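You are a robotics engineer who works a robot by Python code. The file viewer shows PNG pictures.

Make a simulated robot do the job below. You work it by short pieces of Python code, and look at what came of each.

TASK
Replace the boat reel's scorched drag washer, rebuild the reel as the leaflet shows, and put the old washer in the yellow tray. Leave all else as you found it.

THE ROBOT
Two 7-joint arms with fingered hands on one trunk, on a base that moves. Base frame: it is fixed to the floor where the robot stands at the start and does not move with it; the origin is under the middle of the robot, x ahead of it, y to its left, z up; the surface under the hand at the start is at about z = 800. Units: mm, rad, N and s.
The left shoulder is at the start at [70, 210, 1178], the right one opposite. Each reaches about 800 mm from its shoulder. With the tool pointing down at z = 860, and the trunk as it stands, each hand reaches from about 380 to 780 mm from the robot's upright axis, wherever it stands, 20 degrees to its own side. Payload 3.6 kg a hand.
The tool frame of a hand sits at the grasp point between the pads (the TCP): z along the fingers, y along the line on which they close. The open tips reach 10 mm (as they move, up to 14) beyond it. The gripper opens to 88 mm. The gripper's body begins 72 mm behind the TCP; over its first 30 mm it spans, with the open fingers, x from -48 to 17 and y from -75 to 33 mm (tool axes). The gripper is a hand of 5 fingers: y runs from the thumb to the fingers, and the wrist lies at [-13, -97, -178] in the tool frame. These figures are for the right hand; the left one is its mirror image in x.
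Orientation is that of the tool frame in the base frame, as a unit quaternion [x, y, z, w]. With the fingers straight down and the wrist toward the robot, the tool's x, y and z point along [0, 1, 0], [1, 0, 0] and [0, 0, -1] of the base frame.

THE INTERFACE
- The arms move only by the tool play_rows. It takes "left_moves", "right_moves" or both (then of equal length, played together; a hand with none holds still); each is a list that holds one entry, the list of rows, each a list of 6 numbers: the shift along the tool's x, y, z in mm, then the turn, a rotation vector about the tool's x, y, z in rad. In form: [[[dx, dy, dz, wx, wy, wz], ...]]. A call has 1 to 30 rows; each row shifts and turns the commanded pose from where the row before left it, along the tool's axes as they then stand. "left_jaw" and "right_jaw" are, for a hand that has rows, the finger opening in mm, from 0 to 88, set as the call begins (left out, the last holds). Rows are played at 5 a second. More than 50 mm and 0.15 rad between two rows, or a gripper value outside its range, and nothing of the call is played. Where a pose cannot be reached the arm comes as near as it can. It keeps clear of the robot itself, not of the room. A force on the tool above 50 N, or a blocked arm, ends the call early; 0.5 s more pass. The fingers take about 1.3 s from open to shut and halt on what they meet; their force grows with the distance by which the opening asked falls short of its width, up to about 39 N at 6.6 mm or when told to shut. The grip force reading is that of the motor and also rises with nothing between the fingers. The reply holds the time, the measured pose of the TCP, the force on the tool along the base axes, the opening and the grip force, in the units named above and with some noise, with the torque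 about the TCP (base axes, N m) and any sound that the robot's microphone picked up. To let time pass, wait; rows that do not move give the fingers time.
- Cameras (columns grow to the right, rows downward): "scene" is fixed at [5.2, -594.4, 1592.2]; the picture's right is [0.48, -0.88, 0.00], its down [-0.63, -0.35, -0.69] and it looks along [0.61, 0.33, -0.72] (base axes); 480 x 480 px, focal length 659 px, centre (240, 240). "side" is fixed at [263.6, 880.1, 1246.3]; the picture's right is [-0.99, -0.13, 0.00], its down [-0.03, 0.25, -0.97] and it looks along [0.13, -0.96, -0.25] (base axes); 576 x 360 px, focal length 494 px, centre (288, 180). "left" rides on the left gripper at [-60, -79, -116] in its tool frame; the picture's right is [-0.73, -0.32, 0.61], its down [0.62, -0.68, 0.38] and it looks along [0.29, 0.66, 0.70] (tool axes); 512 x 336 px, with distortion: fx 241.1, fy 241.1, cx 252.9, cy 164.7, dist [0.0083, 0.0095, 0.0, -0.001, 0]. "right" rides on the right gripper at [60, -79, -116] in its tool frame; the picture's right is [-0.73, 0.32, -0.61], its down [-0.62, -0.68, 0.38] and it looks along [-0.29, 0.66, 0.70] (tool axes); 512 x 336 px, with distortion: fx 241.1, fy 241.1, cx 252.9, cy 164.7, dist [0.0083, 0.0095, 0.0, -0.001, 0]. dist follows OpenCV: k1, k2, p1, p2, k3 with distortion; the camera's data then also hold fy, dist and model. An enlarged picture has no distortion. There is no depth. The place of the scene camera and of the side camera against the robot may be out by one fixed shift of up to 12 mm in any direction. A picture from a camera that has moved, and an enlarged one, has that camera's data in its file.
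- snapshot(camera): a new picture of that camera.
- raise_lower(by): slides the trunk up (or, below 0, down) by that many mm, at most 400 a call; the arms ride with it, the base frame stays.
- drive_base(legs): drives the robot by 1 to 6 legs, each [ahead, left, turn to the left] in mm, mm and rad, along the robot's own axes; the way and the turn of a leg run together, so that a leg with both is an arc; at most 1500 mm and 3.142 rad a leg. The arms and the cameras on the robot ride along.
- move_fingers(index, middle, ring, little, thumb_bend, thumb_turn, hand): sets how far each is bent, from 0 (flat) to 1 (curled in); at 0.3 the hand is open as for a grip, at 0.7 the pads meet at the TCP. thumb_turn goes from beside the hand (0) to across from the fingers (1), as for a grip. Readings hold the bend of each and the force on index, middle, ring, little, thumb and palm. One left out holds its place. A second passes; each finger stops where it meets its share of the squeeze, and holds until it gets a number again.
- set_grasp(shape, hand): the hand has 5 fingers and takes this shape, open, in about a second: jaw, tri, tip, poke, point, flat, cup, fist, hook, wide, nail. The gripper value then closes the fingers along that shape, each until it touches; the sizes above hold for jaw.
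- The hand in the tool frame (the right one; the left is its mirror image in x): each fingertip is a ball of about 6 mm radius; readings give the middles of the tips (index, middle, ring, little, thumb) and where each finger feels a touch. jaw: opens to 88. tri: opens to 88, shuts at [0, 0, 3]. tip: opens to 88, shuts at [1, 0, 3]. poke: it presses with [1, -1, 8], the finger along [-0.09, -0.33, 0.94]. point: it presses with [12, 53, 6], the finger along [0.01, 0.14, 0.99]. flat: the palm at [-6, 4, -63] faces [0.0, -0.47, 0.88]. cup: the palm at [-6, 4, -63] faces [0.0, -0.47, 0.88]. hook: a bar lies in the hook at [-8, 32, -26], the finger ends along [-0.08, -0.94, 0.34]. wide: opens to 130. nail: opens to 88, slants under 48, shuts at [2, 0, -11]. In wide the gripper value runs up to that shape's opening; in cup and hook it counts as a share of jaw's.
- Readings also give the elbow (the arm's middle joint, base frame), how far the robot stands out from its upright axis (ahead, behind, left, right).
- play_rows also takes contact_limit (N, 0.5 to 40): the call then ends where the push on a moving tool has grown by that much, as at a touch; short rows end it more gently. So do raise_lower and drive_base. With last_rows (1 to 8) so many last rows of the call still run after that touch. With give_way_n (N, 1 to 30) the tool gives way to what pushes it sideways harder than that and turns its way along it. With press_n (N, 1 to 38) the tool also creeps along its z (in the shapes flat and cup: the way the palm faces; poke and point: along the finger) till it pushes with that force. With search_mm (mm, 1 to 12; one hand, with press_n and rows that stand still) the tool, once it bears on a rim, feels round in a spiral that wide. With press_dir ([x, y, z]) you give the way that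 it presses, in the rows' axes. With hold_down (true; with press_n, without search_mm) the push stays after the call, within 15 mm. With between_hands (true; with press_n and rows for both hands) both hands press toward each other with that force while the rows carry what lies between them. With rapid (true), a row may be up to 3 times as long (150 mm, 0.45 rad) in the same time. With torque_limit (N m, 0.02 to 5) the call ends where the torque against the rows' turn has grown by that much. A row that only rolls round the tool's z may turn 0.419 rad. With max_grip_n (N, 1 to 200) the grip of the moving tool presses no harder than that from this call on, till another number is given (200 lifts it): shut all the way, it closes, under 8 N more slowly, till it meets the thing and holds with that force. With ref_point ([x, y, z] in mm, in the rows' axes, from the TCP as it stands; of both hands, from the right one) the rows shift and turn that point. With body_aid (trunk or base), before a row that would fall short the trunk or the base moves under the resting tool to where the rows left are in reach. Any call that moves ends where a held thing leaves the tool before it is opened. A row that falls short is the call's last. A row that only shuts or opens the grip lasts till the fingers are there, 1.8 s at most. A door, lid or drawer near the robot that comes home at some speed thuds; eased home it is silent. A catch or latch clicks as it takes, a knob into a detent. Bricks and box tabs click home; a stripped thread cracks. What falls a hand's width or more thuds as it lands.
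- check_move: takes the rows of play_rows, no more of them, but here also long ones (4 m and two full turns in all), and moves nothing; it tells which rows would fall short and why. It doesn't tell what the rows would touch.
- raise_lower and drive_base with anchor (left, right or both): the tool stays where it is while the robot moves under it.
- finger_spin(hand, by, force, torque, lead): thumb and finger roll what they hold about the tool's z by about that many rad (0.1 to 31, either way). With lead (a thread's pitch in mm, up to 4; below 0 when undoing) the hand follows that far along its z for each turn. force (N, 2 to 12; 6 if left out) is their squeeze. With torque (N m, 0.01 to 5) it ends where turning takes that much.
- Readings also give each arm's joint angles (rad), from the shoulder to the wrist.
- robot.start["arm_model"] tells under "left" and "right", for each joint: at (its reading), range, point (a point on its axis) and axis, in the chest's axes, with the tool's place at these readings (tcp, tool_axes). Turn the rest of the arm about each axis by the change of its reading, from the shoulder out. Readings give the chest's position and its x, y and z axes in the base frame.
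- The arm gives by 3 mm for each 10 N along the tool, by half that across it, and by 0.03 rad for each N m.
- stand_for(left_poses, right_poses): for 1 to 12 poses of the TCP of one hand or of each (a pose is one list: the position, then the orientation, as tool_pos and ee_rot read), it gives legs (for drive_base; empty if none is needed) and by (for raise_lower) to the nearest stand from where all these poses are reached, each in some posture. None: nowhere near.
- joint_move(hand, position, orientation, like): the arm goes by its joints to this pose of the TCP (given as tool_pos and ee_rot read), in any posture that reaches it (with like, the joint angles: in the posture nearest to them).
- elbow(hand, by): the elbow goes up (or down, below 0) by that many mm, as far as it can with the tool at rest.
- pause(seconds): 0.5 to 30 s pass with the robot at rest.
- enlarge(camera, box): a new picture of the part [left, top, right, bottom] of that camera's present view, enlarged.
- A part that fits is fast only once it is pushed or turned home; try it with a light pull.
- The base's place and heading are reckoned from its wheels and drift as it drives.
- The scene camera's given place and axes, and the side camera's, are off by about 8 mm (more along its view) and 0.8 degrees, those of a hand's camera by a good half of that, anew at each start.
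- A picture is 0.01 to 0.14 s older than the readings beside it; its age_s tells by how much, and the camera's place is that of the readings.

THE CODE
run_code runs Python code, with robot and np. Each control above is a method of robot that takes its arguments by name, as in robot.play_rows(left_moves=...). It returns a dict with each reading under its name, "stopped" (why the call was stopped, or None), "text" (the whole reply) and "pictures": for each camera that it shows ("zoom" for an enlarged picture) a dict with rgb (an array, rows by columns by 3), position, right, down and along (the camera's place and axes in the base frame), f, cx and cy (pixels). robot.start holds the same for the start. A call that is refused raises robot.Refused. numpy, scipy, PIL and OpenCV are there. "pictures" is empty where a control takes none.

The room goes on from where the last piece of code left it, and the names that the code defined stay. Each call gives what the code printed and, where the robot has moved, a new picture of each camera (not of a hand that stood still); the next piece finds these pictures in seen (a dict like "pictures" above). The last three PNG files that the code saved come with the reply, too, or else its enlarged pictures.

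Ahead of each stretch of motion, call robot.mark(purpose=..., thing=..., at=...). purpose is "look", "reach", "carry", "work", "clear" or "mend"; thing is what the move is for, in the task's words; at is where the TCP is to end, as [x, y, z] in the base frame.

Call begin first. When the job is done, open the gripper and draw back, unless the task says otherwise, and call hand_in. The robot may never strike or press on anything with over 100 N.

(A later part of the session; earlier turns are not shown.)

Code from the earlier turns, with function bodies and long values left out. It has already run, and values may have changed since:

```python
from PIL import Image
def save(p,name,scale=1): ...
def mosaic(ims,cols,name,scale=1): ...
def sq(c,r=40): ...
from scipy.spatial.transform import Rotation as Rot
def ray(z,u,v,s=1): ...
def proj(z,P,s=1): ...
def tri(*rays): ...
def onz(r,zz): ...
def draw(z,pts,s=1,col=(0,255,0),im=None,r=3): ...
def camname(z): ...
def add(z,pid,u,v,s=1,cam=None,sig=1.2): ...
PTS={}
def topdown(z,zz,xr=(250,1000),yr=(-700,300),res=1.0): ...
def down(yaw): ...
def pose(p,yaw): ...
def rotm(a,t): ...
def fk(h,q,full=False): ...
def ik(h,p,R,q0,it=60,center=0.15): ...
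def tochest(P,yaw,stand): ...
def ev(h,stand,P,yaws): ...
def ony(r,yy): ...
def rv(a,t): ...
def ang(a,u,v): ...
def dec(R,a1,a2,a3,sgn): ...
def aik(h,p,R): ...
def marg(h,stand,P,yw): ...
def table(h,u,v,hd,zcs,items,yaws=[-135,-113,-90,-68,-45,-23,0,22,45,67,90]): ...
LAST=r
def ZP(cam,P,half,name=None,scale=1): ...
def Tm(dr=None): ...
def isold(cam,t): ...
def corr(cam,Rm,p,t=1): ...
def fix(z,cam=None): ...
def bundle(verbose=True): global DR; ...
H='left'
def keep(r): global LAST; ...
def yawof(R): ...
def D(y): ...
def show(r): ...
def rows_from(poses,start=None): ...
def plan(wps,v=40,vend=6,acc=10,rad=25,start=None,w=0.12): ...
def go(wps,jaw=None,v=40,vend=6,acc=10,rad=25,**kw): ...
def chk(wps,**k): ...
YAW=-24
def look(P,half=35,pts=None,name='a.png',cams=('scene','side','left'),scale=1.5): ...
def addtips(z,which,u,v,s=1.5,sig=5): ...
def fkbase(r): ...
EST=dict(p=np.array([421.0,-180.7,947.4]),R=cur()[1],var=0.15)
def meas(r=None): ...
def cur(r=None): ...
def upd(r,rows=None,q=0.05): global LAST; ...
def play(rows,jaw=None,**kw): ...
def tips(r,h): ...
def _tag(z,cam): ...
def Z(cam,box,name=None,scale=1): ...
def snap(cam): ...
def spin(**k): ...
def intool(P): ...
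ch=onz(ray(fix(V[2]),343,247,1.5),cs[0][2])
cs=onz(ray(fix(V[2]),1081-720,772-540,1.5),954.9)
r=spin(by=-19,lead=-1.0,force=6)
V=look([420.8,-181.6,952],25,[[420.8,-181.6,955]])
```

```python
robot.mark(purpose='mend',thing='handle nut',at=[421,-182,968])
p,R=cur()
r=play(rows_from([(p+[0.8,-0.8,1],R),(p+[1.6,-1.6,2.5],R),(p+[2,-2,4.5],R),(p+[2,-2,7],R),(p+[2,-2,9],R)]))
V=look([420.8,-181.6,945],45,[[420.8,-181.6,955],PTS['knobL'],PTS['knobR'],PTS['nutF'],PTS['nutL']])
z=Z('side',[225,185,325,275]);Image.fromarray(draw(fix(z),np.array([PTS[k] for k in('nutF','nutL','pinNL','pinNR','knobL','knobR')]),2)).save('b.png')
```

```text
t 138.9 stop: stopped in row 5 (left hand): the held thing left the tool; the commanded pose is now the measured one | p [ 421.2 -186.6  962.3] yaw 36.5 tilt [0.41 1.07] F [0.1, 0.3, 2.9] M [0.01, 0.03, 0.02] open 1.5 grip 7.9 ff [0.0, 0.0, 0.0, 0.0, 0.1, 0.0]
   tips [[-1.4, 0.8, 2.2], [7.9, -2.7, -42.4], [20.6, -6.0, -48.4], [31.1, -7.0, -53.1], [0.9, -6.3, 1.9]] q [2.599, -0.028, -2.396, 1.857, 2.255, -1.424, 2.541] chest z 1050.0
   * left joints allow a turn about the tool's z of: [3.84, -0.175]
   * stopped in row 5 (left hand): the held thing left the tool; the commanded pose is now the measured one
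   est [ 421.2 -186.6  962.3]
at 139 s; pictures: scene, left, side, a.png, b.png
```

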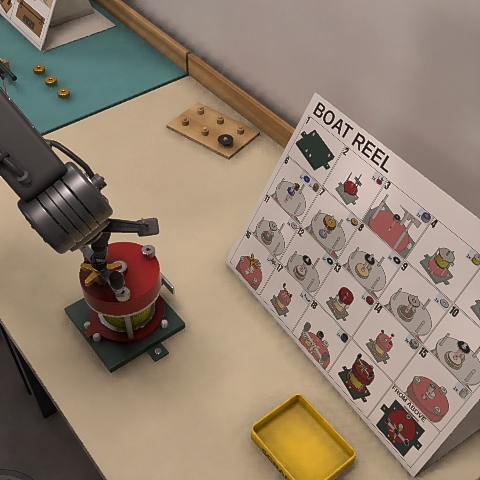

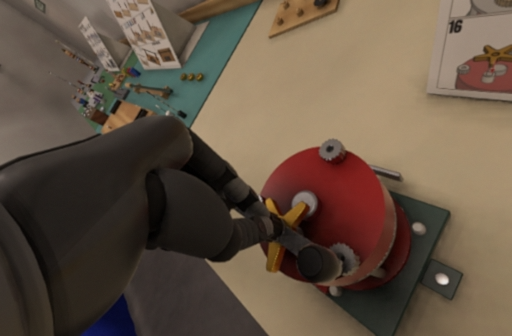

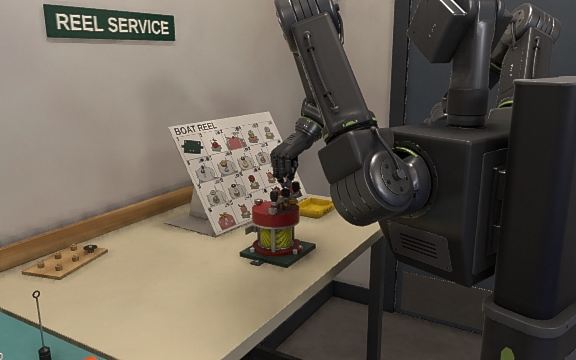

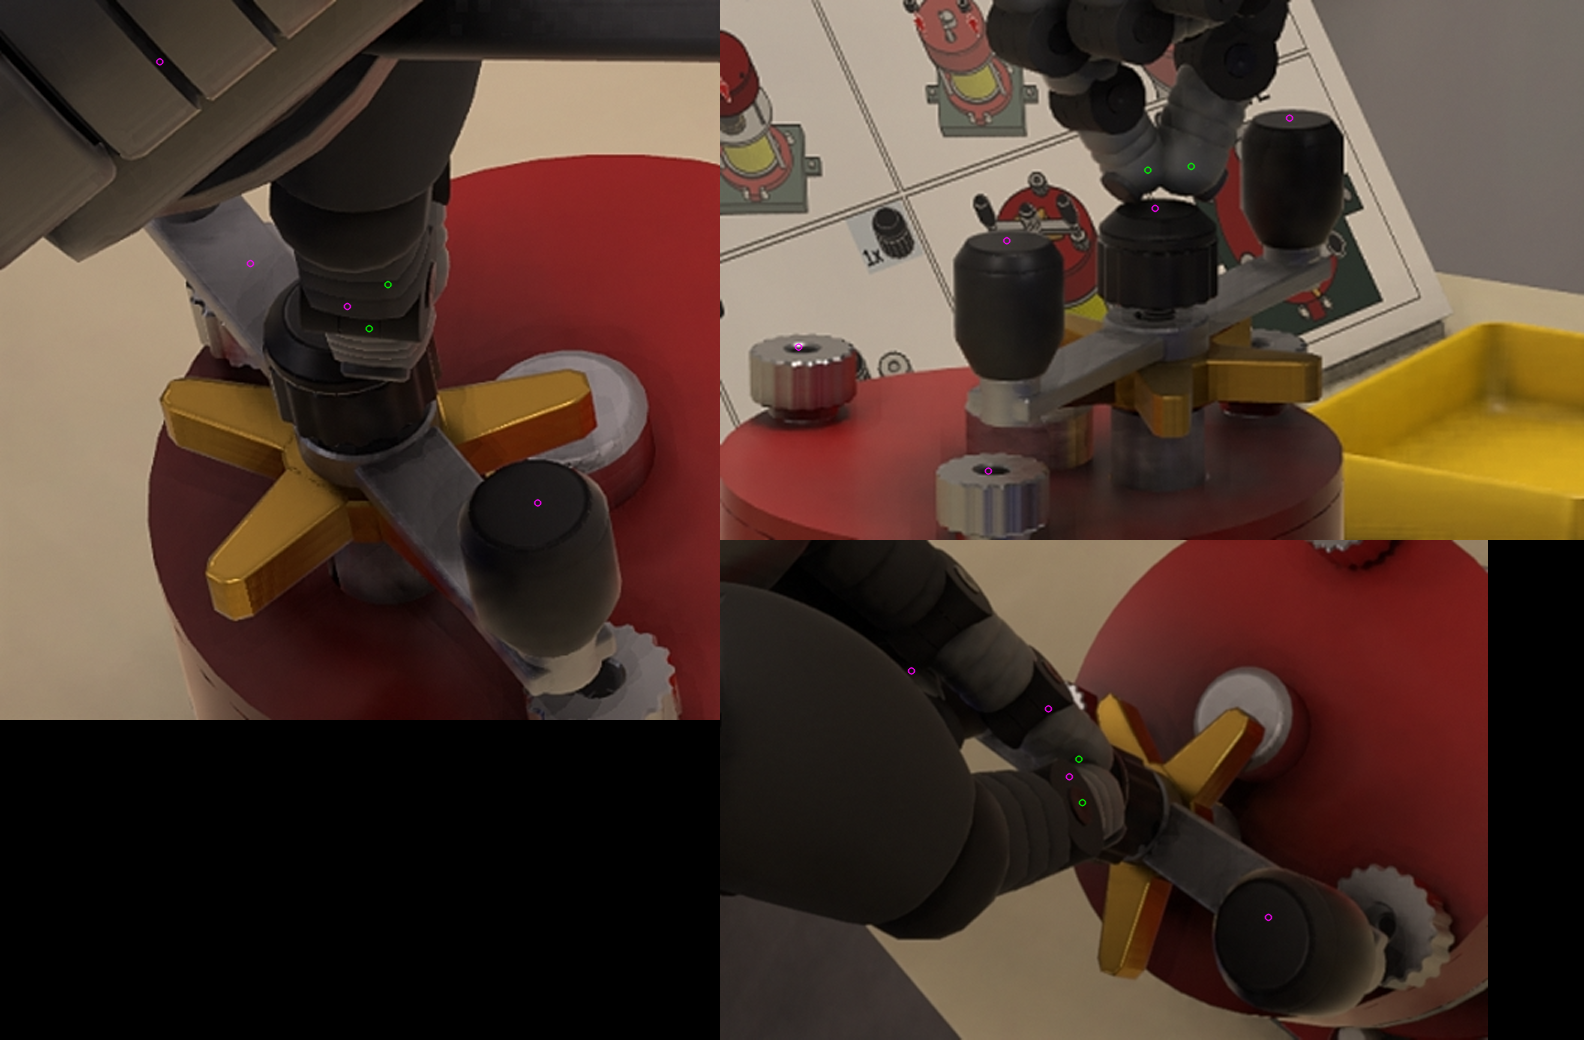

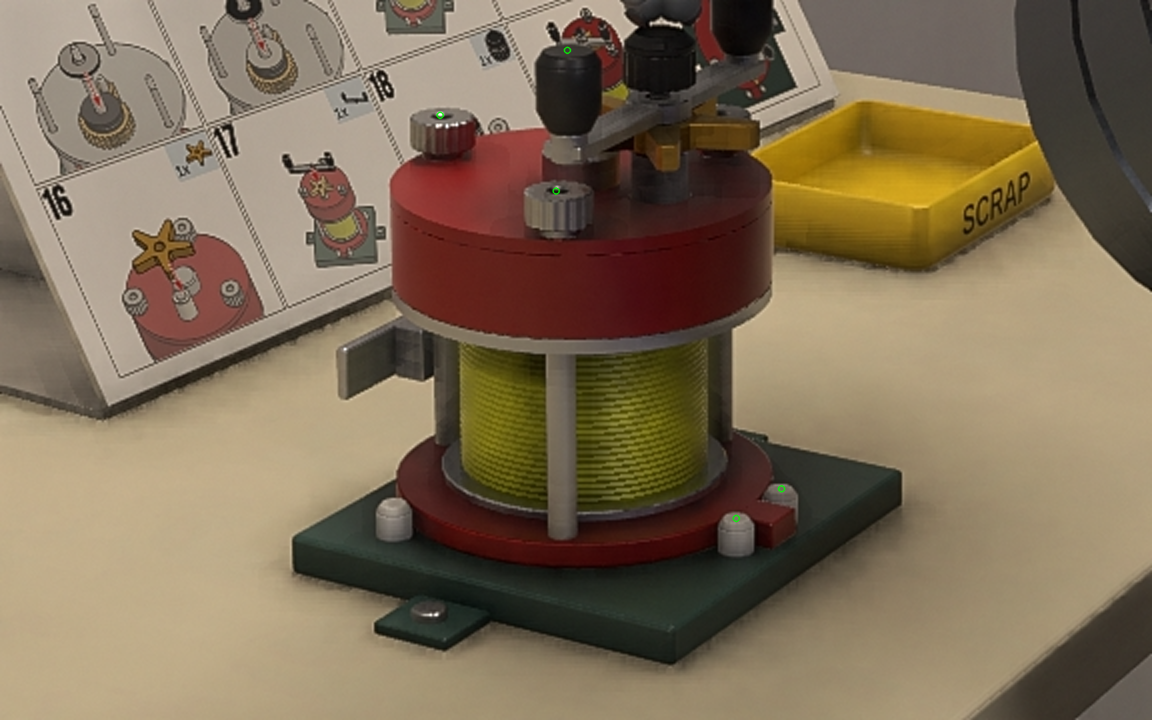

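```python
robot.mark(purpose='mend',thing='handle nut',at=[420.5,-181.8,950])
r=go([([420.8,-183,973],30),([420.5,-181.8,974],YAW)],v=30,rad=8,jaw=30)
r=robot.set_grasp(shape='tri',hand=H);upd(r,[]);show(r)
V=look([420.8,-181.6,955],45,[[420.5,-181.8,955]])
```

```text
t 141.8 stop: None | p [ 421.9 -182.2  973.8] yaw -24.1 tilt [0. 0.] F [0.7, 0.2, 0.3] M [0.02, 0.01, 0.03] open 29.7 grip 0.1 ff [0.0, 0.0, 0.0, 0.0, 0.0, 0.0]
   tips [[-1.0, 21.1, 2.6], [8.0, -3.6, -39.6], [21.7, -6.4, -46.4], [30.6, -7.2, -51.8], [-0.2, -22.2, 3.3]] q [2.623, 0.387, -2.244, 2.25, 1.63, -1.141, 1.976] chest z 1048.9
   * left joints allow a turn about the tool's z of: [2.793, -1.222]
   est [ 421.26 -182.02  973.89]
t 142.7 stop: None | p [ 421.6 -182.5  973.3] yaw -24.0 tilt [0. 0.] F [-0.1, -0.5, -0.2] M [0.0, -0.02, 0.01] open 82.1 grip 0.1 ff [0.0, 0.0, 0.0, 0.0, 0.0, 0.0]
   tips [[-7.5, 49.8, 1.6], [7.4, 47.0, 4.1], [21.7, -6.4, -46.4], [30.6, -7.2, -51.8], [0.3, -50.2, 0.9]] q [2.621, 0.386, -2.244, 2.25, 1.628, -1.14, 1.979] chest z 1048.9
at 143 s; pictures: scene, left, side, a.png
```

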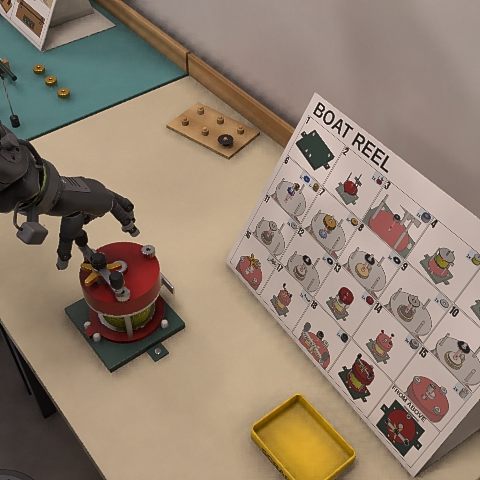

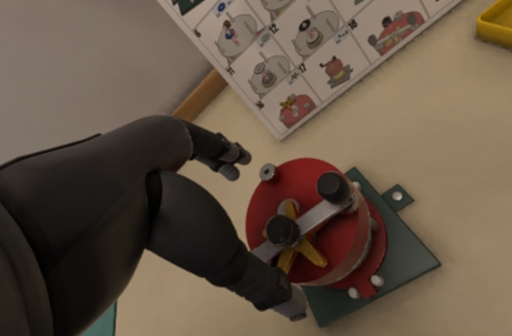

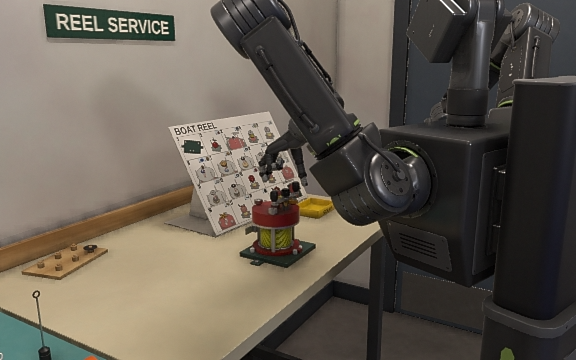

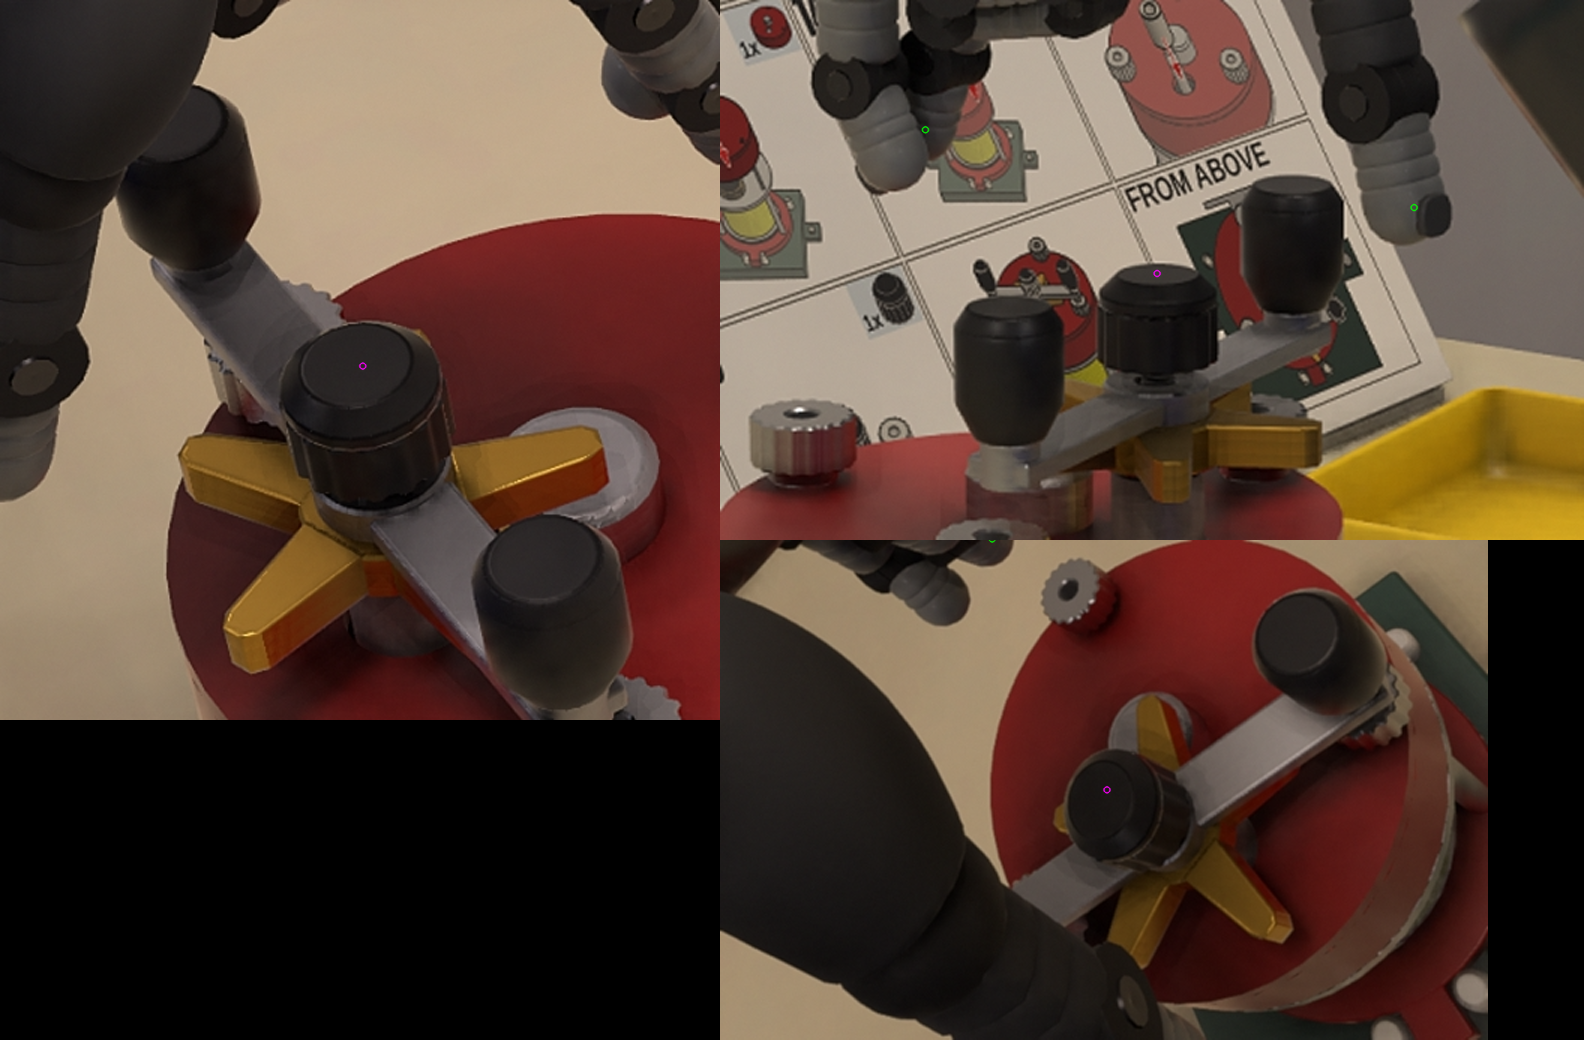

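```python
cs=tri(ray(fix(V[0]),356,368,1.5),ray(fix(V[1]),1158-720,273,1.5));print(cs)
ch=onz(ray(fix(V[2]),1101-720,797-540,1.5),cs[0][2]);print(ch)
SH=(cs[0][:2]+ch[:2])/2
robot.mark(purpose='reach',thing='handle nut',at=[SH[0],SH[1],948.5])
r=go([([*SH,971],-72),([*SH,948.5],-78)],v=30,rad=8,jaw=29,vend=3)
V=look([*SH,950],28,[[*SH,955]])
```

```text
(array([ 420.02, -181.29,  955.06]), [0.24, 0.24])
[ 420.59 -180.13  955.06]
t 145.4 stop: None | p [ 421.  -180.4  948.7] yaw -78.2 tilt [0. 0.] F [0.2, -0.2, -1.3] M [0.04, -0.03, -0.02] open 28.7 grip 0.0 ff [0.0, 0.0, 0.0, 0.0, 0.0, 0.0]
   tips [[-7.7, 19.9, 3.6], [6.9, 20.9, 2.5], [21.5, -6.1, -47.0], [30.6, -7.2, -51.8], [0.5, -22.1, 2.0]] q [2.407, 0.791, -2.194, 2.316, 1.464, -0.782, 0.969] chest z 1048.9
   * left joints allow a turn about the tool's z of: [1.92, -2.269]
   est [ 420.58 -180.59  948.58]
at 145 s; pictures: scene, left, side, a.png
```

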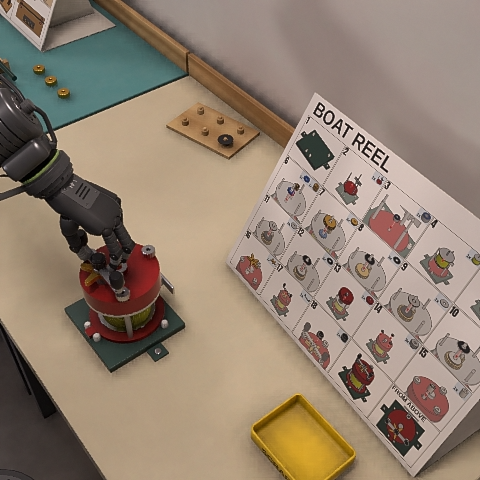

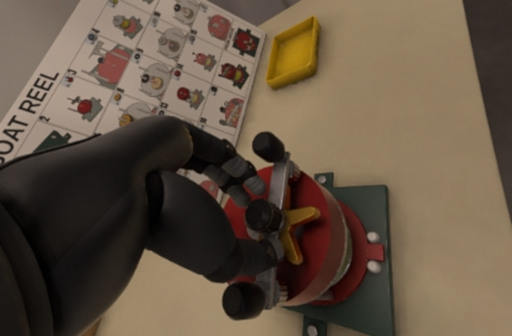

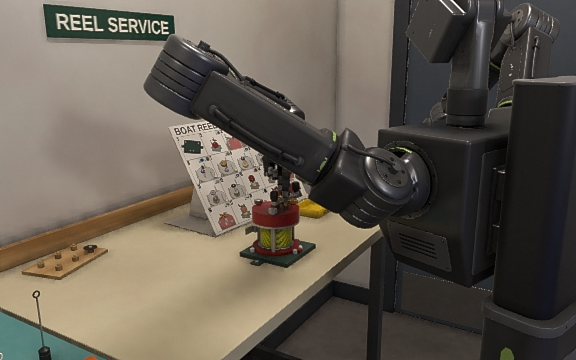

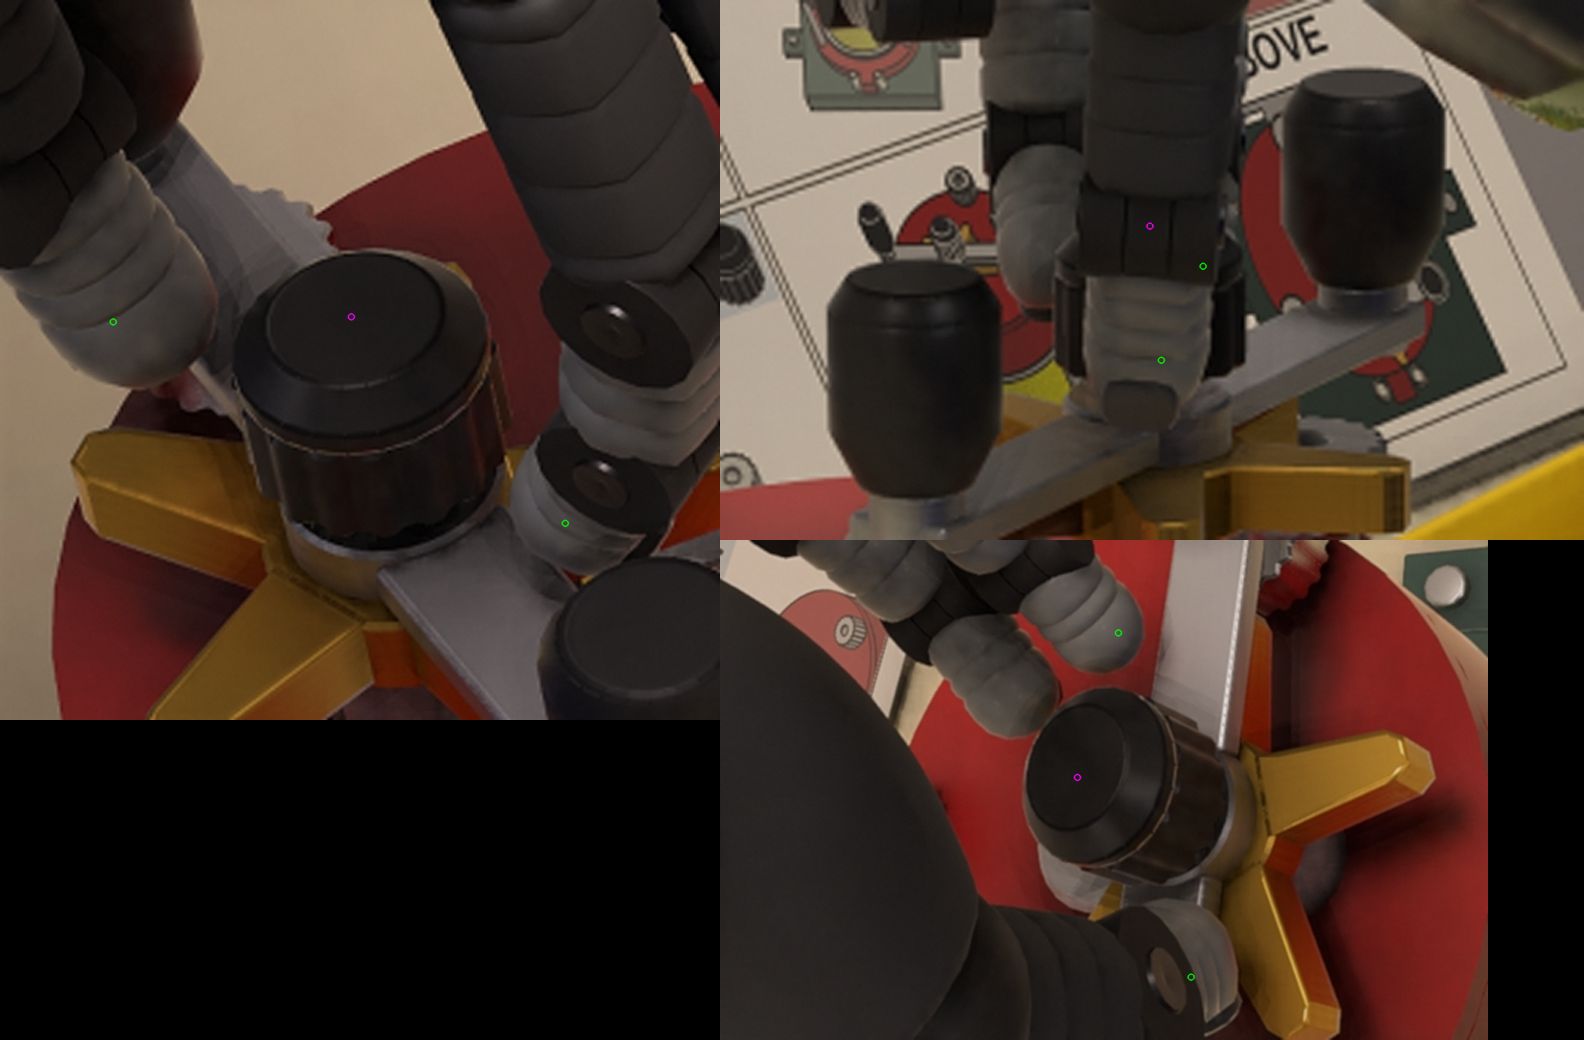

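```python
robot.mark(purpose='work',thing='handle nut',at=[SH[0],SH[1],949])
Z6=[0,0,0,0,0,0]
r=play([Z6,Z6,Z6],jaw=0,max_grip_n=8)
V=look([*SH,950],28,[[*SH,955]])
```

```text
t 147.0 stop: None | p [ 421.2 -180.9  948.7] yaw -78.1 tilt [ 0.01 -0.11] F [1.0, -1.0, 0.1] M [0.0, -0.04, 0.02] open 12.0 grip 6.6 ff [4.5, 2.5, 0.1, 0.1, 4.9, 0.0]
   tips [[-7.2, 12.0, 3.8], [6.8, 10.7, 3.4], [20.7, -6.1, -51.0], [29.5, -5.9, -55.6], [0.2, -14.5, 2.1]] q [2.407, 0.792, -2.192, 2.316, 1.463, -0.784, 0.97] chest z 1048.9
   * left_mean force: [0.78, -0.97, -0.02]
   * left_touch: [[-6.9, 8.6, 3.8], [4.2, 7.1, 3.8], -, -, [-1.3, -9.9, 1.8]]
   * right_mean force: [0.0, 0.16, -0.06]
   * left joints allow a turn about the tool's z of: [1.92, -2.269]
   est [ 420.8  -180.7   948.62]
at 147 s; pictures: scene, left, side, a.png
```

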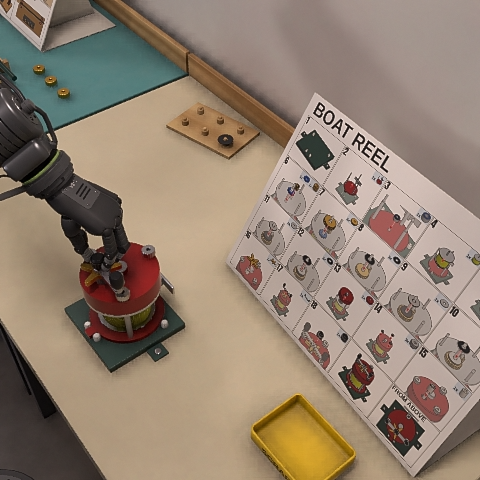

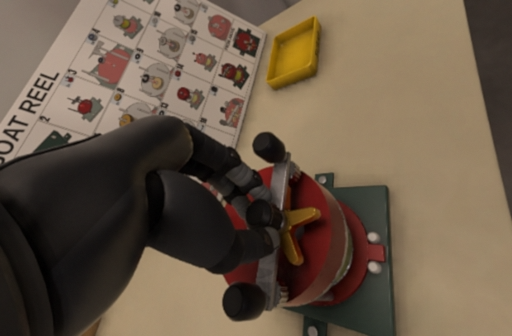

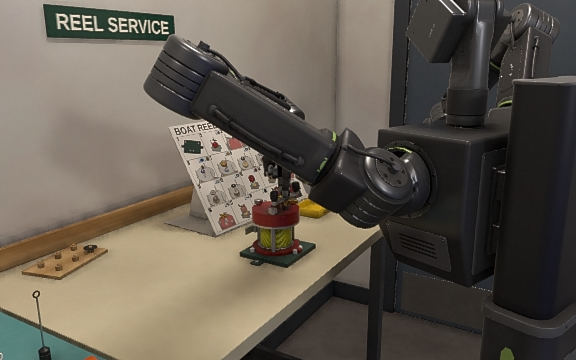

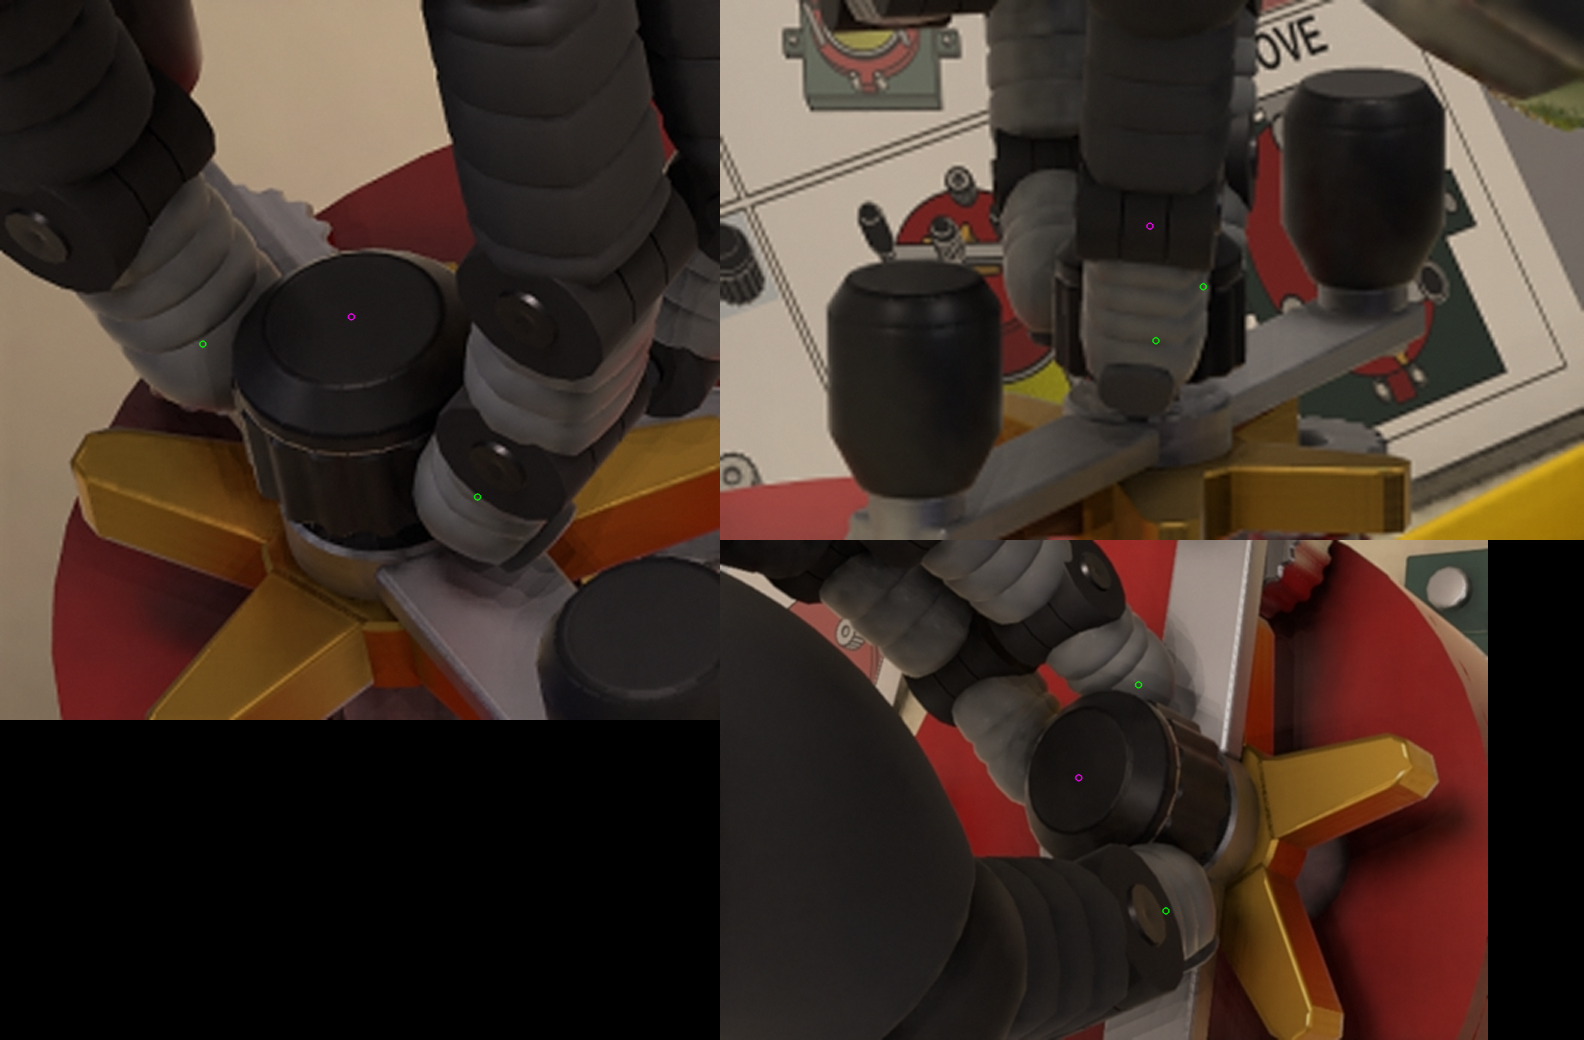

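```python
def rollrows(p1,y1,step=0.24):
    p,R=cur();y0=yawof(R);dy=(y1-y0+180)%360-180;n=max(2,int(np.ceil(abs(np.radians(dy))/step))+1)
    s=np.r_[0.5,np.ones(n-2),0.5];s=np.cumsum(s)/s.sum()
    rows=rows_from([(p+(np.array(p1)-p)*t,R*Rot.from_rotvec([0,0,-np.radians(dy)*t])) for t in s])
    for w in rows: w[3]=w[4]=0.0
    return rows
def mf(r): return np.array(r.get(H+'_mean force',r[H+'_contact_force']))
SH=np.array([420.1,-180.9])
r=play(rollrows([*SH,948.9],14)+[[0,0,-1.2,0,0,0],Z6,Z6,Z6])
V=look([*SH,950],28,[[*SH,955]])
```

```text
t 149.6 stop: None | p [ 419.3 -179.1  952.3] yaw 14.1 tilt [-0.23 -0.11] F [-0.4, 3.1, -1.4] M [-0.01, 0.01, -0.02] open 11.6 grip 7.8 ff [5.6, 2.3, 0.0, 0.0, 7.6, 0.1]
   tips [[-8.0, 11.0, 4.5], [8.1, 10.2, 3.6], [21.2, -3.8, -54.8], [30.3, -5.3, -58.7], [0.2, -14.5, 2.1]] q [2.564, 0.14, -2.285, 2.07, 1.937, -1.337, 2.454] chest z 1049.2
   * left_mean force: [-0.71, 2.73, -0.21]
   * left_touch: [[-6.7, 7.7, 3.9], [5.2, 6.9, 3.2], -, -, [-1.3, -10.1, 2.4]]
   * right_mean force: [0.52, 0.07, -0.36]
   * left joints allow a turn about the tool's z of: [3.665, -0.698]
   est [ 419.83 -180.29  950.84]
at 150 s; pictures: scene, left, side, a.png
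```

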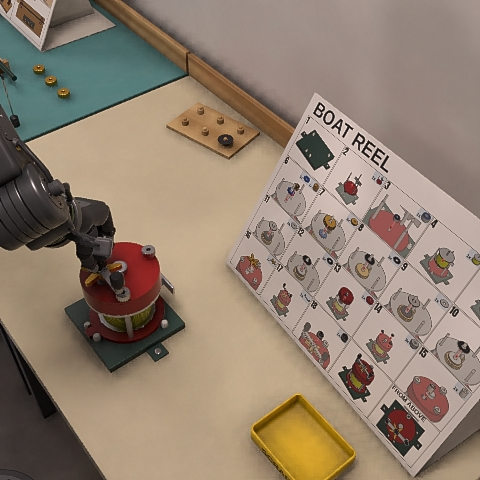

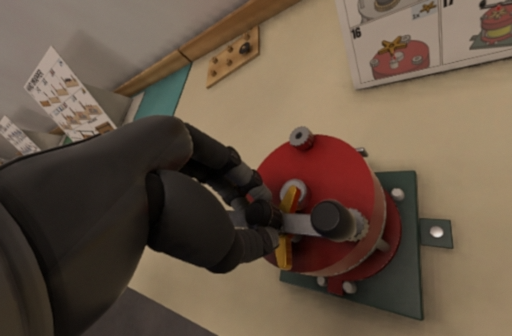

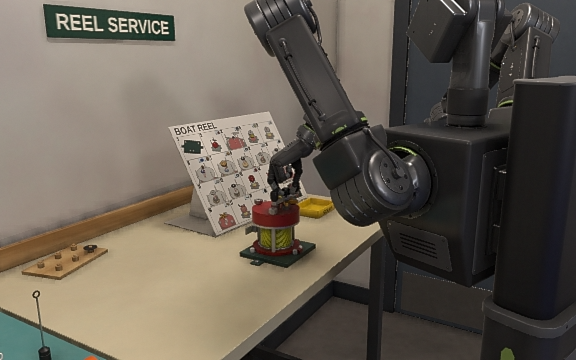

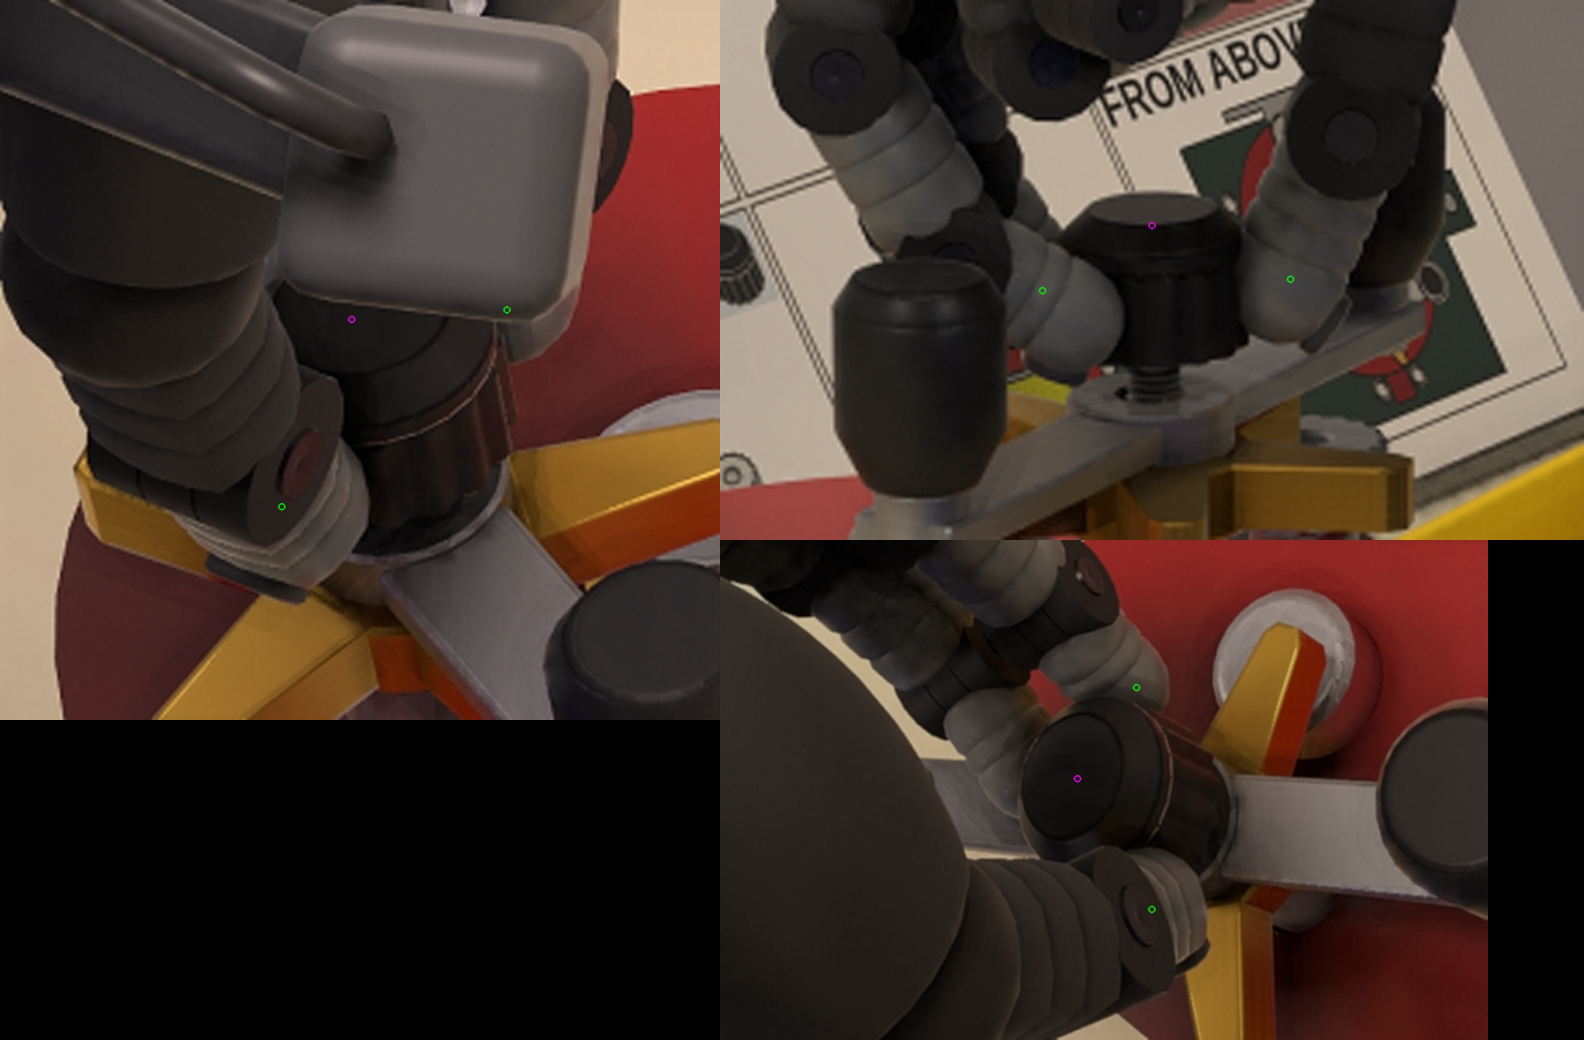

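```python
robot.mark(purpose='carry',thing='handle nut',at=[615,-170,809])
p,R=cur()
r=play(rows_from([(p+[0,0.5,1.5],R),(p+[0,0.7,4],R),(p+[0,0.7,7],R),(p+[0,0.7,11],R),(p+[0,0.7,17],R),(p+[0,0.7,25],R)]),contact_limit=5)
STAND=(54,44,-0.758,1050)
for P in [(615,-170),(640,-115),(675,-195),(700,-140),(725,-85),(670,-50),(750,-10),(670,60),(720,40),(560,-60)]:
    print(P,[round(float(marg(H,STAND,[*P,808],y)),2) for y in (-68,-45,-24,0)])
V=look([*SH,955],35,[[*SH,945]])
```

```text
t 151.6 stop: None | p [ 419.1 -179.6  973.9] yaw 14.0 tilt [-0.39 -0.13] F [0.4, 0.9, -0.8] M [0.02, 0.01, -0.02] open 11.5 grip 5.4 ff [5.2, 0.7, 0.1, 0.1, 5.9, 0.0]
   tips [[-8.0, 11.0, 4.5], [8.0, 10.1, 3.7], [21.2, -3.8, -54.8], [30.3, -5.3, -58.7], [0.5, -14.8, 3.5]] q [2.613, 0.161, -2.269, 2.049, 1.983, -1.37, 2.393] chest z 1049.4
   * left_touch: [[-7.3, 8.3, 3.9], [3.3, 5.3, 3.2], -, -, [-0.9, -10.9, 1.8]]
   * left joints allow a turn about the tool's z of: [3.491, -0.524]
   est [ 419.57 -179.6   975.14]
(615, -170) [0.63, 0.47, 0.32, 0.17]
(640, -115) [0.66, 0.53, 0.34, 0.17]
(675, -195) [0.69, 0.59, 0.4, 0.24]
(700, -140) [0.69, 0.59, 0.42, 0.25]
(725, -85) [0.68, 0.63, 0.48, 0.28]
(670, -50) [0.67, 0.57, 0.39, 0.26]
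(750, -10) [0.64, 0.67, 0.51, 0.3]
(670, 60) [0.65, 0.5, 0.41, 0.38]
(720, 40) [0.65, 0.71, 0.63, 0.49]
(560, -60) [0.29, 0.19, 0.17, 0.16]
at 152 s; pictures: scene, left, side, a.png
```

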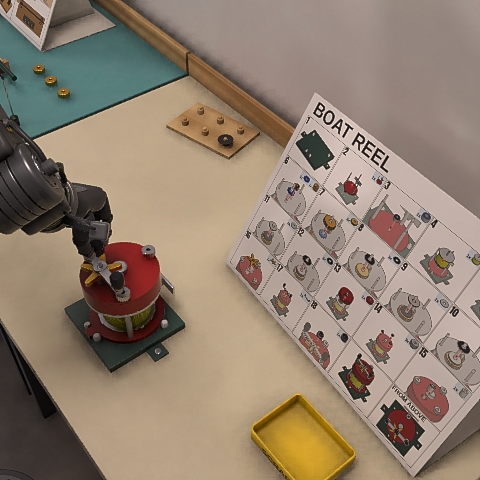

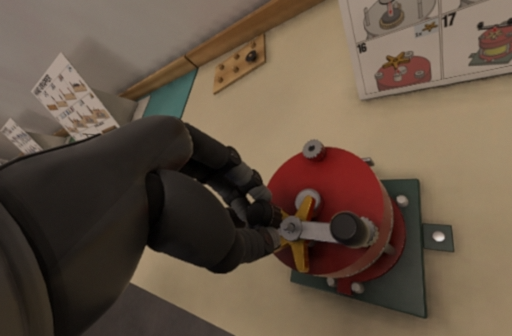

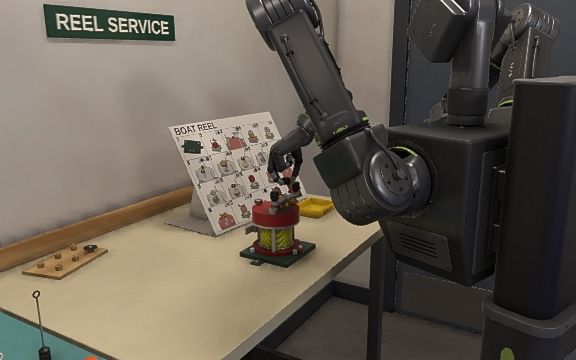

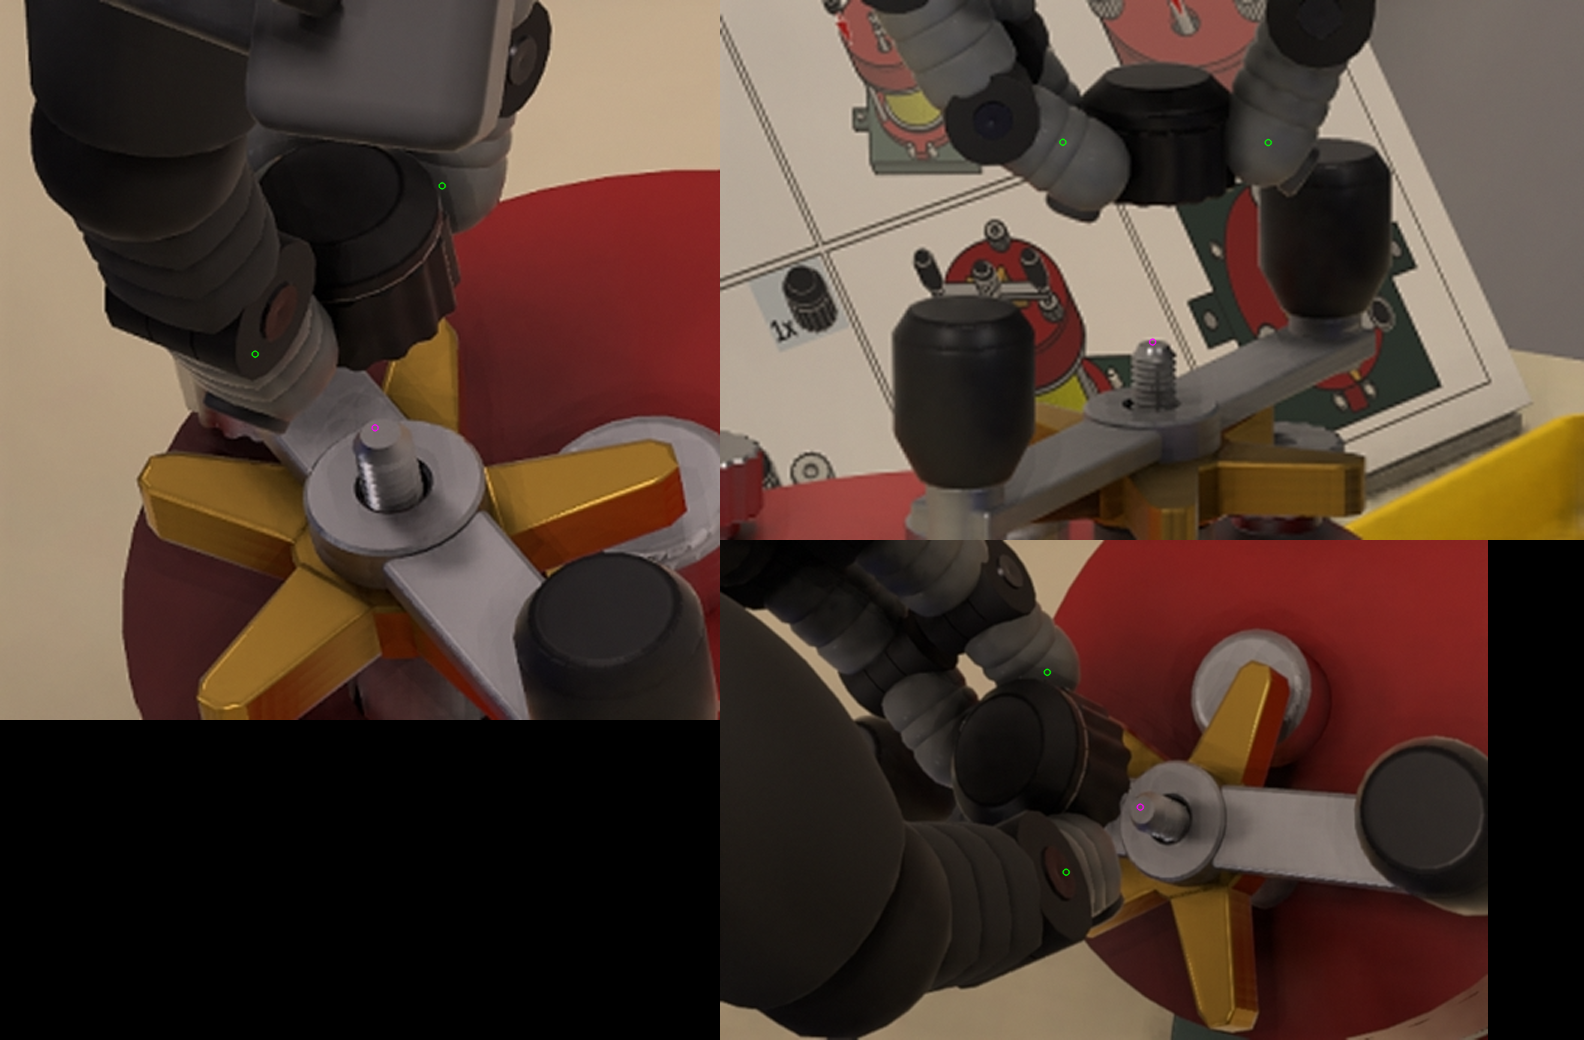

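```python
st_top=tri(ray(fix(V[0]),378,437,1.5),ray(fix(V[1]),1153-720,344,1.5));print(st_top, onz(ray(fix(V[2]),1142-720,808-540,1.5),st_top[0][2]))
PARK={'cap':np.array([620.,-175])}
def descend(z1,limit=2.5,step=2.0,**kw):
    p,R=cur();n=int(np.ceil((p[2]-z1)/step))
    return play(rows_from([(p+[0,0,(z1-p[2])*(k+1)/n],R) for k in range(n)]),contact_limit=limit,**kw)
P=PARK['cap']
wp=[([470,-180,985],0),([*P,940],-30),([*P,817],-30)]
chk(wp,rad=70)
r=go(wp,rad=70,vend=4)
V=look([*P,812],30,[[*P,800.5]])
```

```text
(array([ 419.88, -181.47,  944.43]), [0.25, 0.25]) [ 420.   -180.93  944.43]
13 every row is in reach
left fingertips at the last pose, as now bent (base frame): [[626.0, -187.0, 813.0], [633.0, -173.0, 813.0], [627.0, -155.0, 872.0], [631.0, -146.0, 876.0], [607.0, -168.0, 814.0]]
t 155.1 stop: None | p [ 622.4 -174.3  816.9] yaw -30.0 tilt [ 0.21 -0.14] F [-0.4, 0.3, -0.1] M [0.01, 0.01, -0.02] open 11.2 grip 8.2 ff [7.0, 1.2, 0.0, 0.0, 7.7, 0.1]
   tips [[-6.4, 11.2, 3.8], [8.3, 9.6, 3.7], [21.2, -3.8, -54.8], [30.3, -5.3, -58.7], [-0.9, -14.0, 2.0]] q [1.913, 0.838, -2.189, 1.894, 0.96, -1.026, 1.543] chest z 1049.0
   * left_touch: [[-5.7, 7.8, 4.6], [3.3, 5.8, 3.1], -, -, [-1.4, -10.4, 1.7]]
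   * left joints allow a turn about the tool's z of: [0.698, -1.396]
   est [ 621.41 -174.59  816.94]
at 155 s; pictures: scene, left, side, a.png
```

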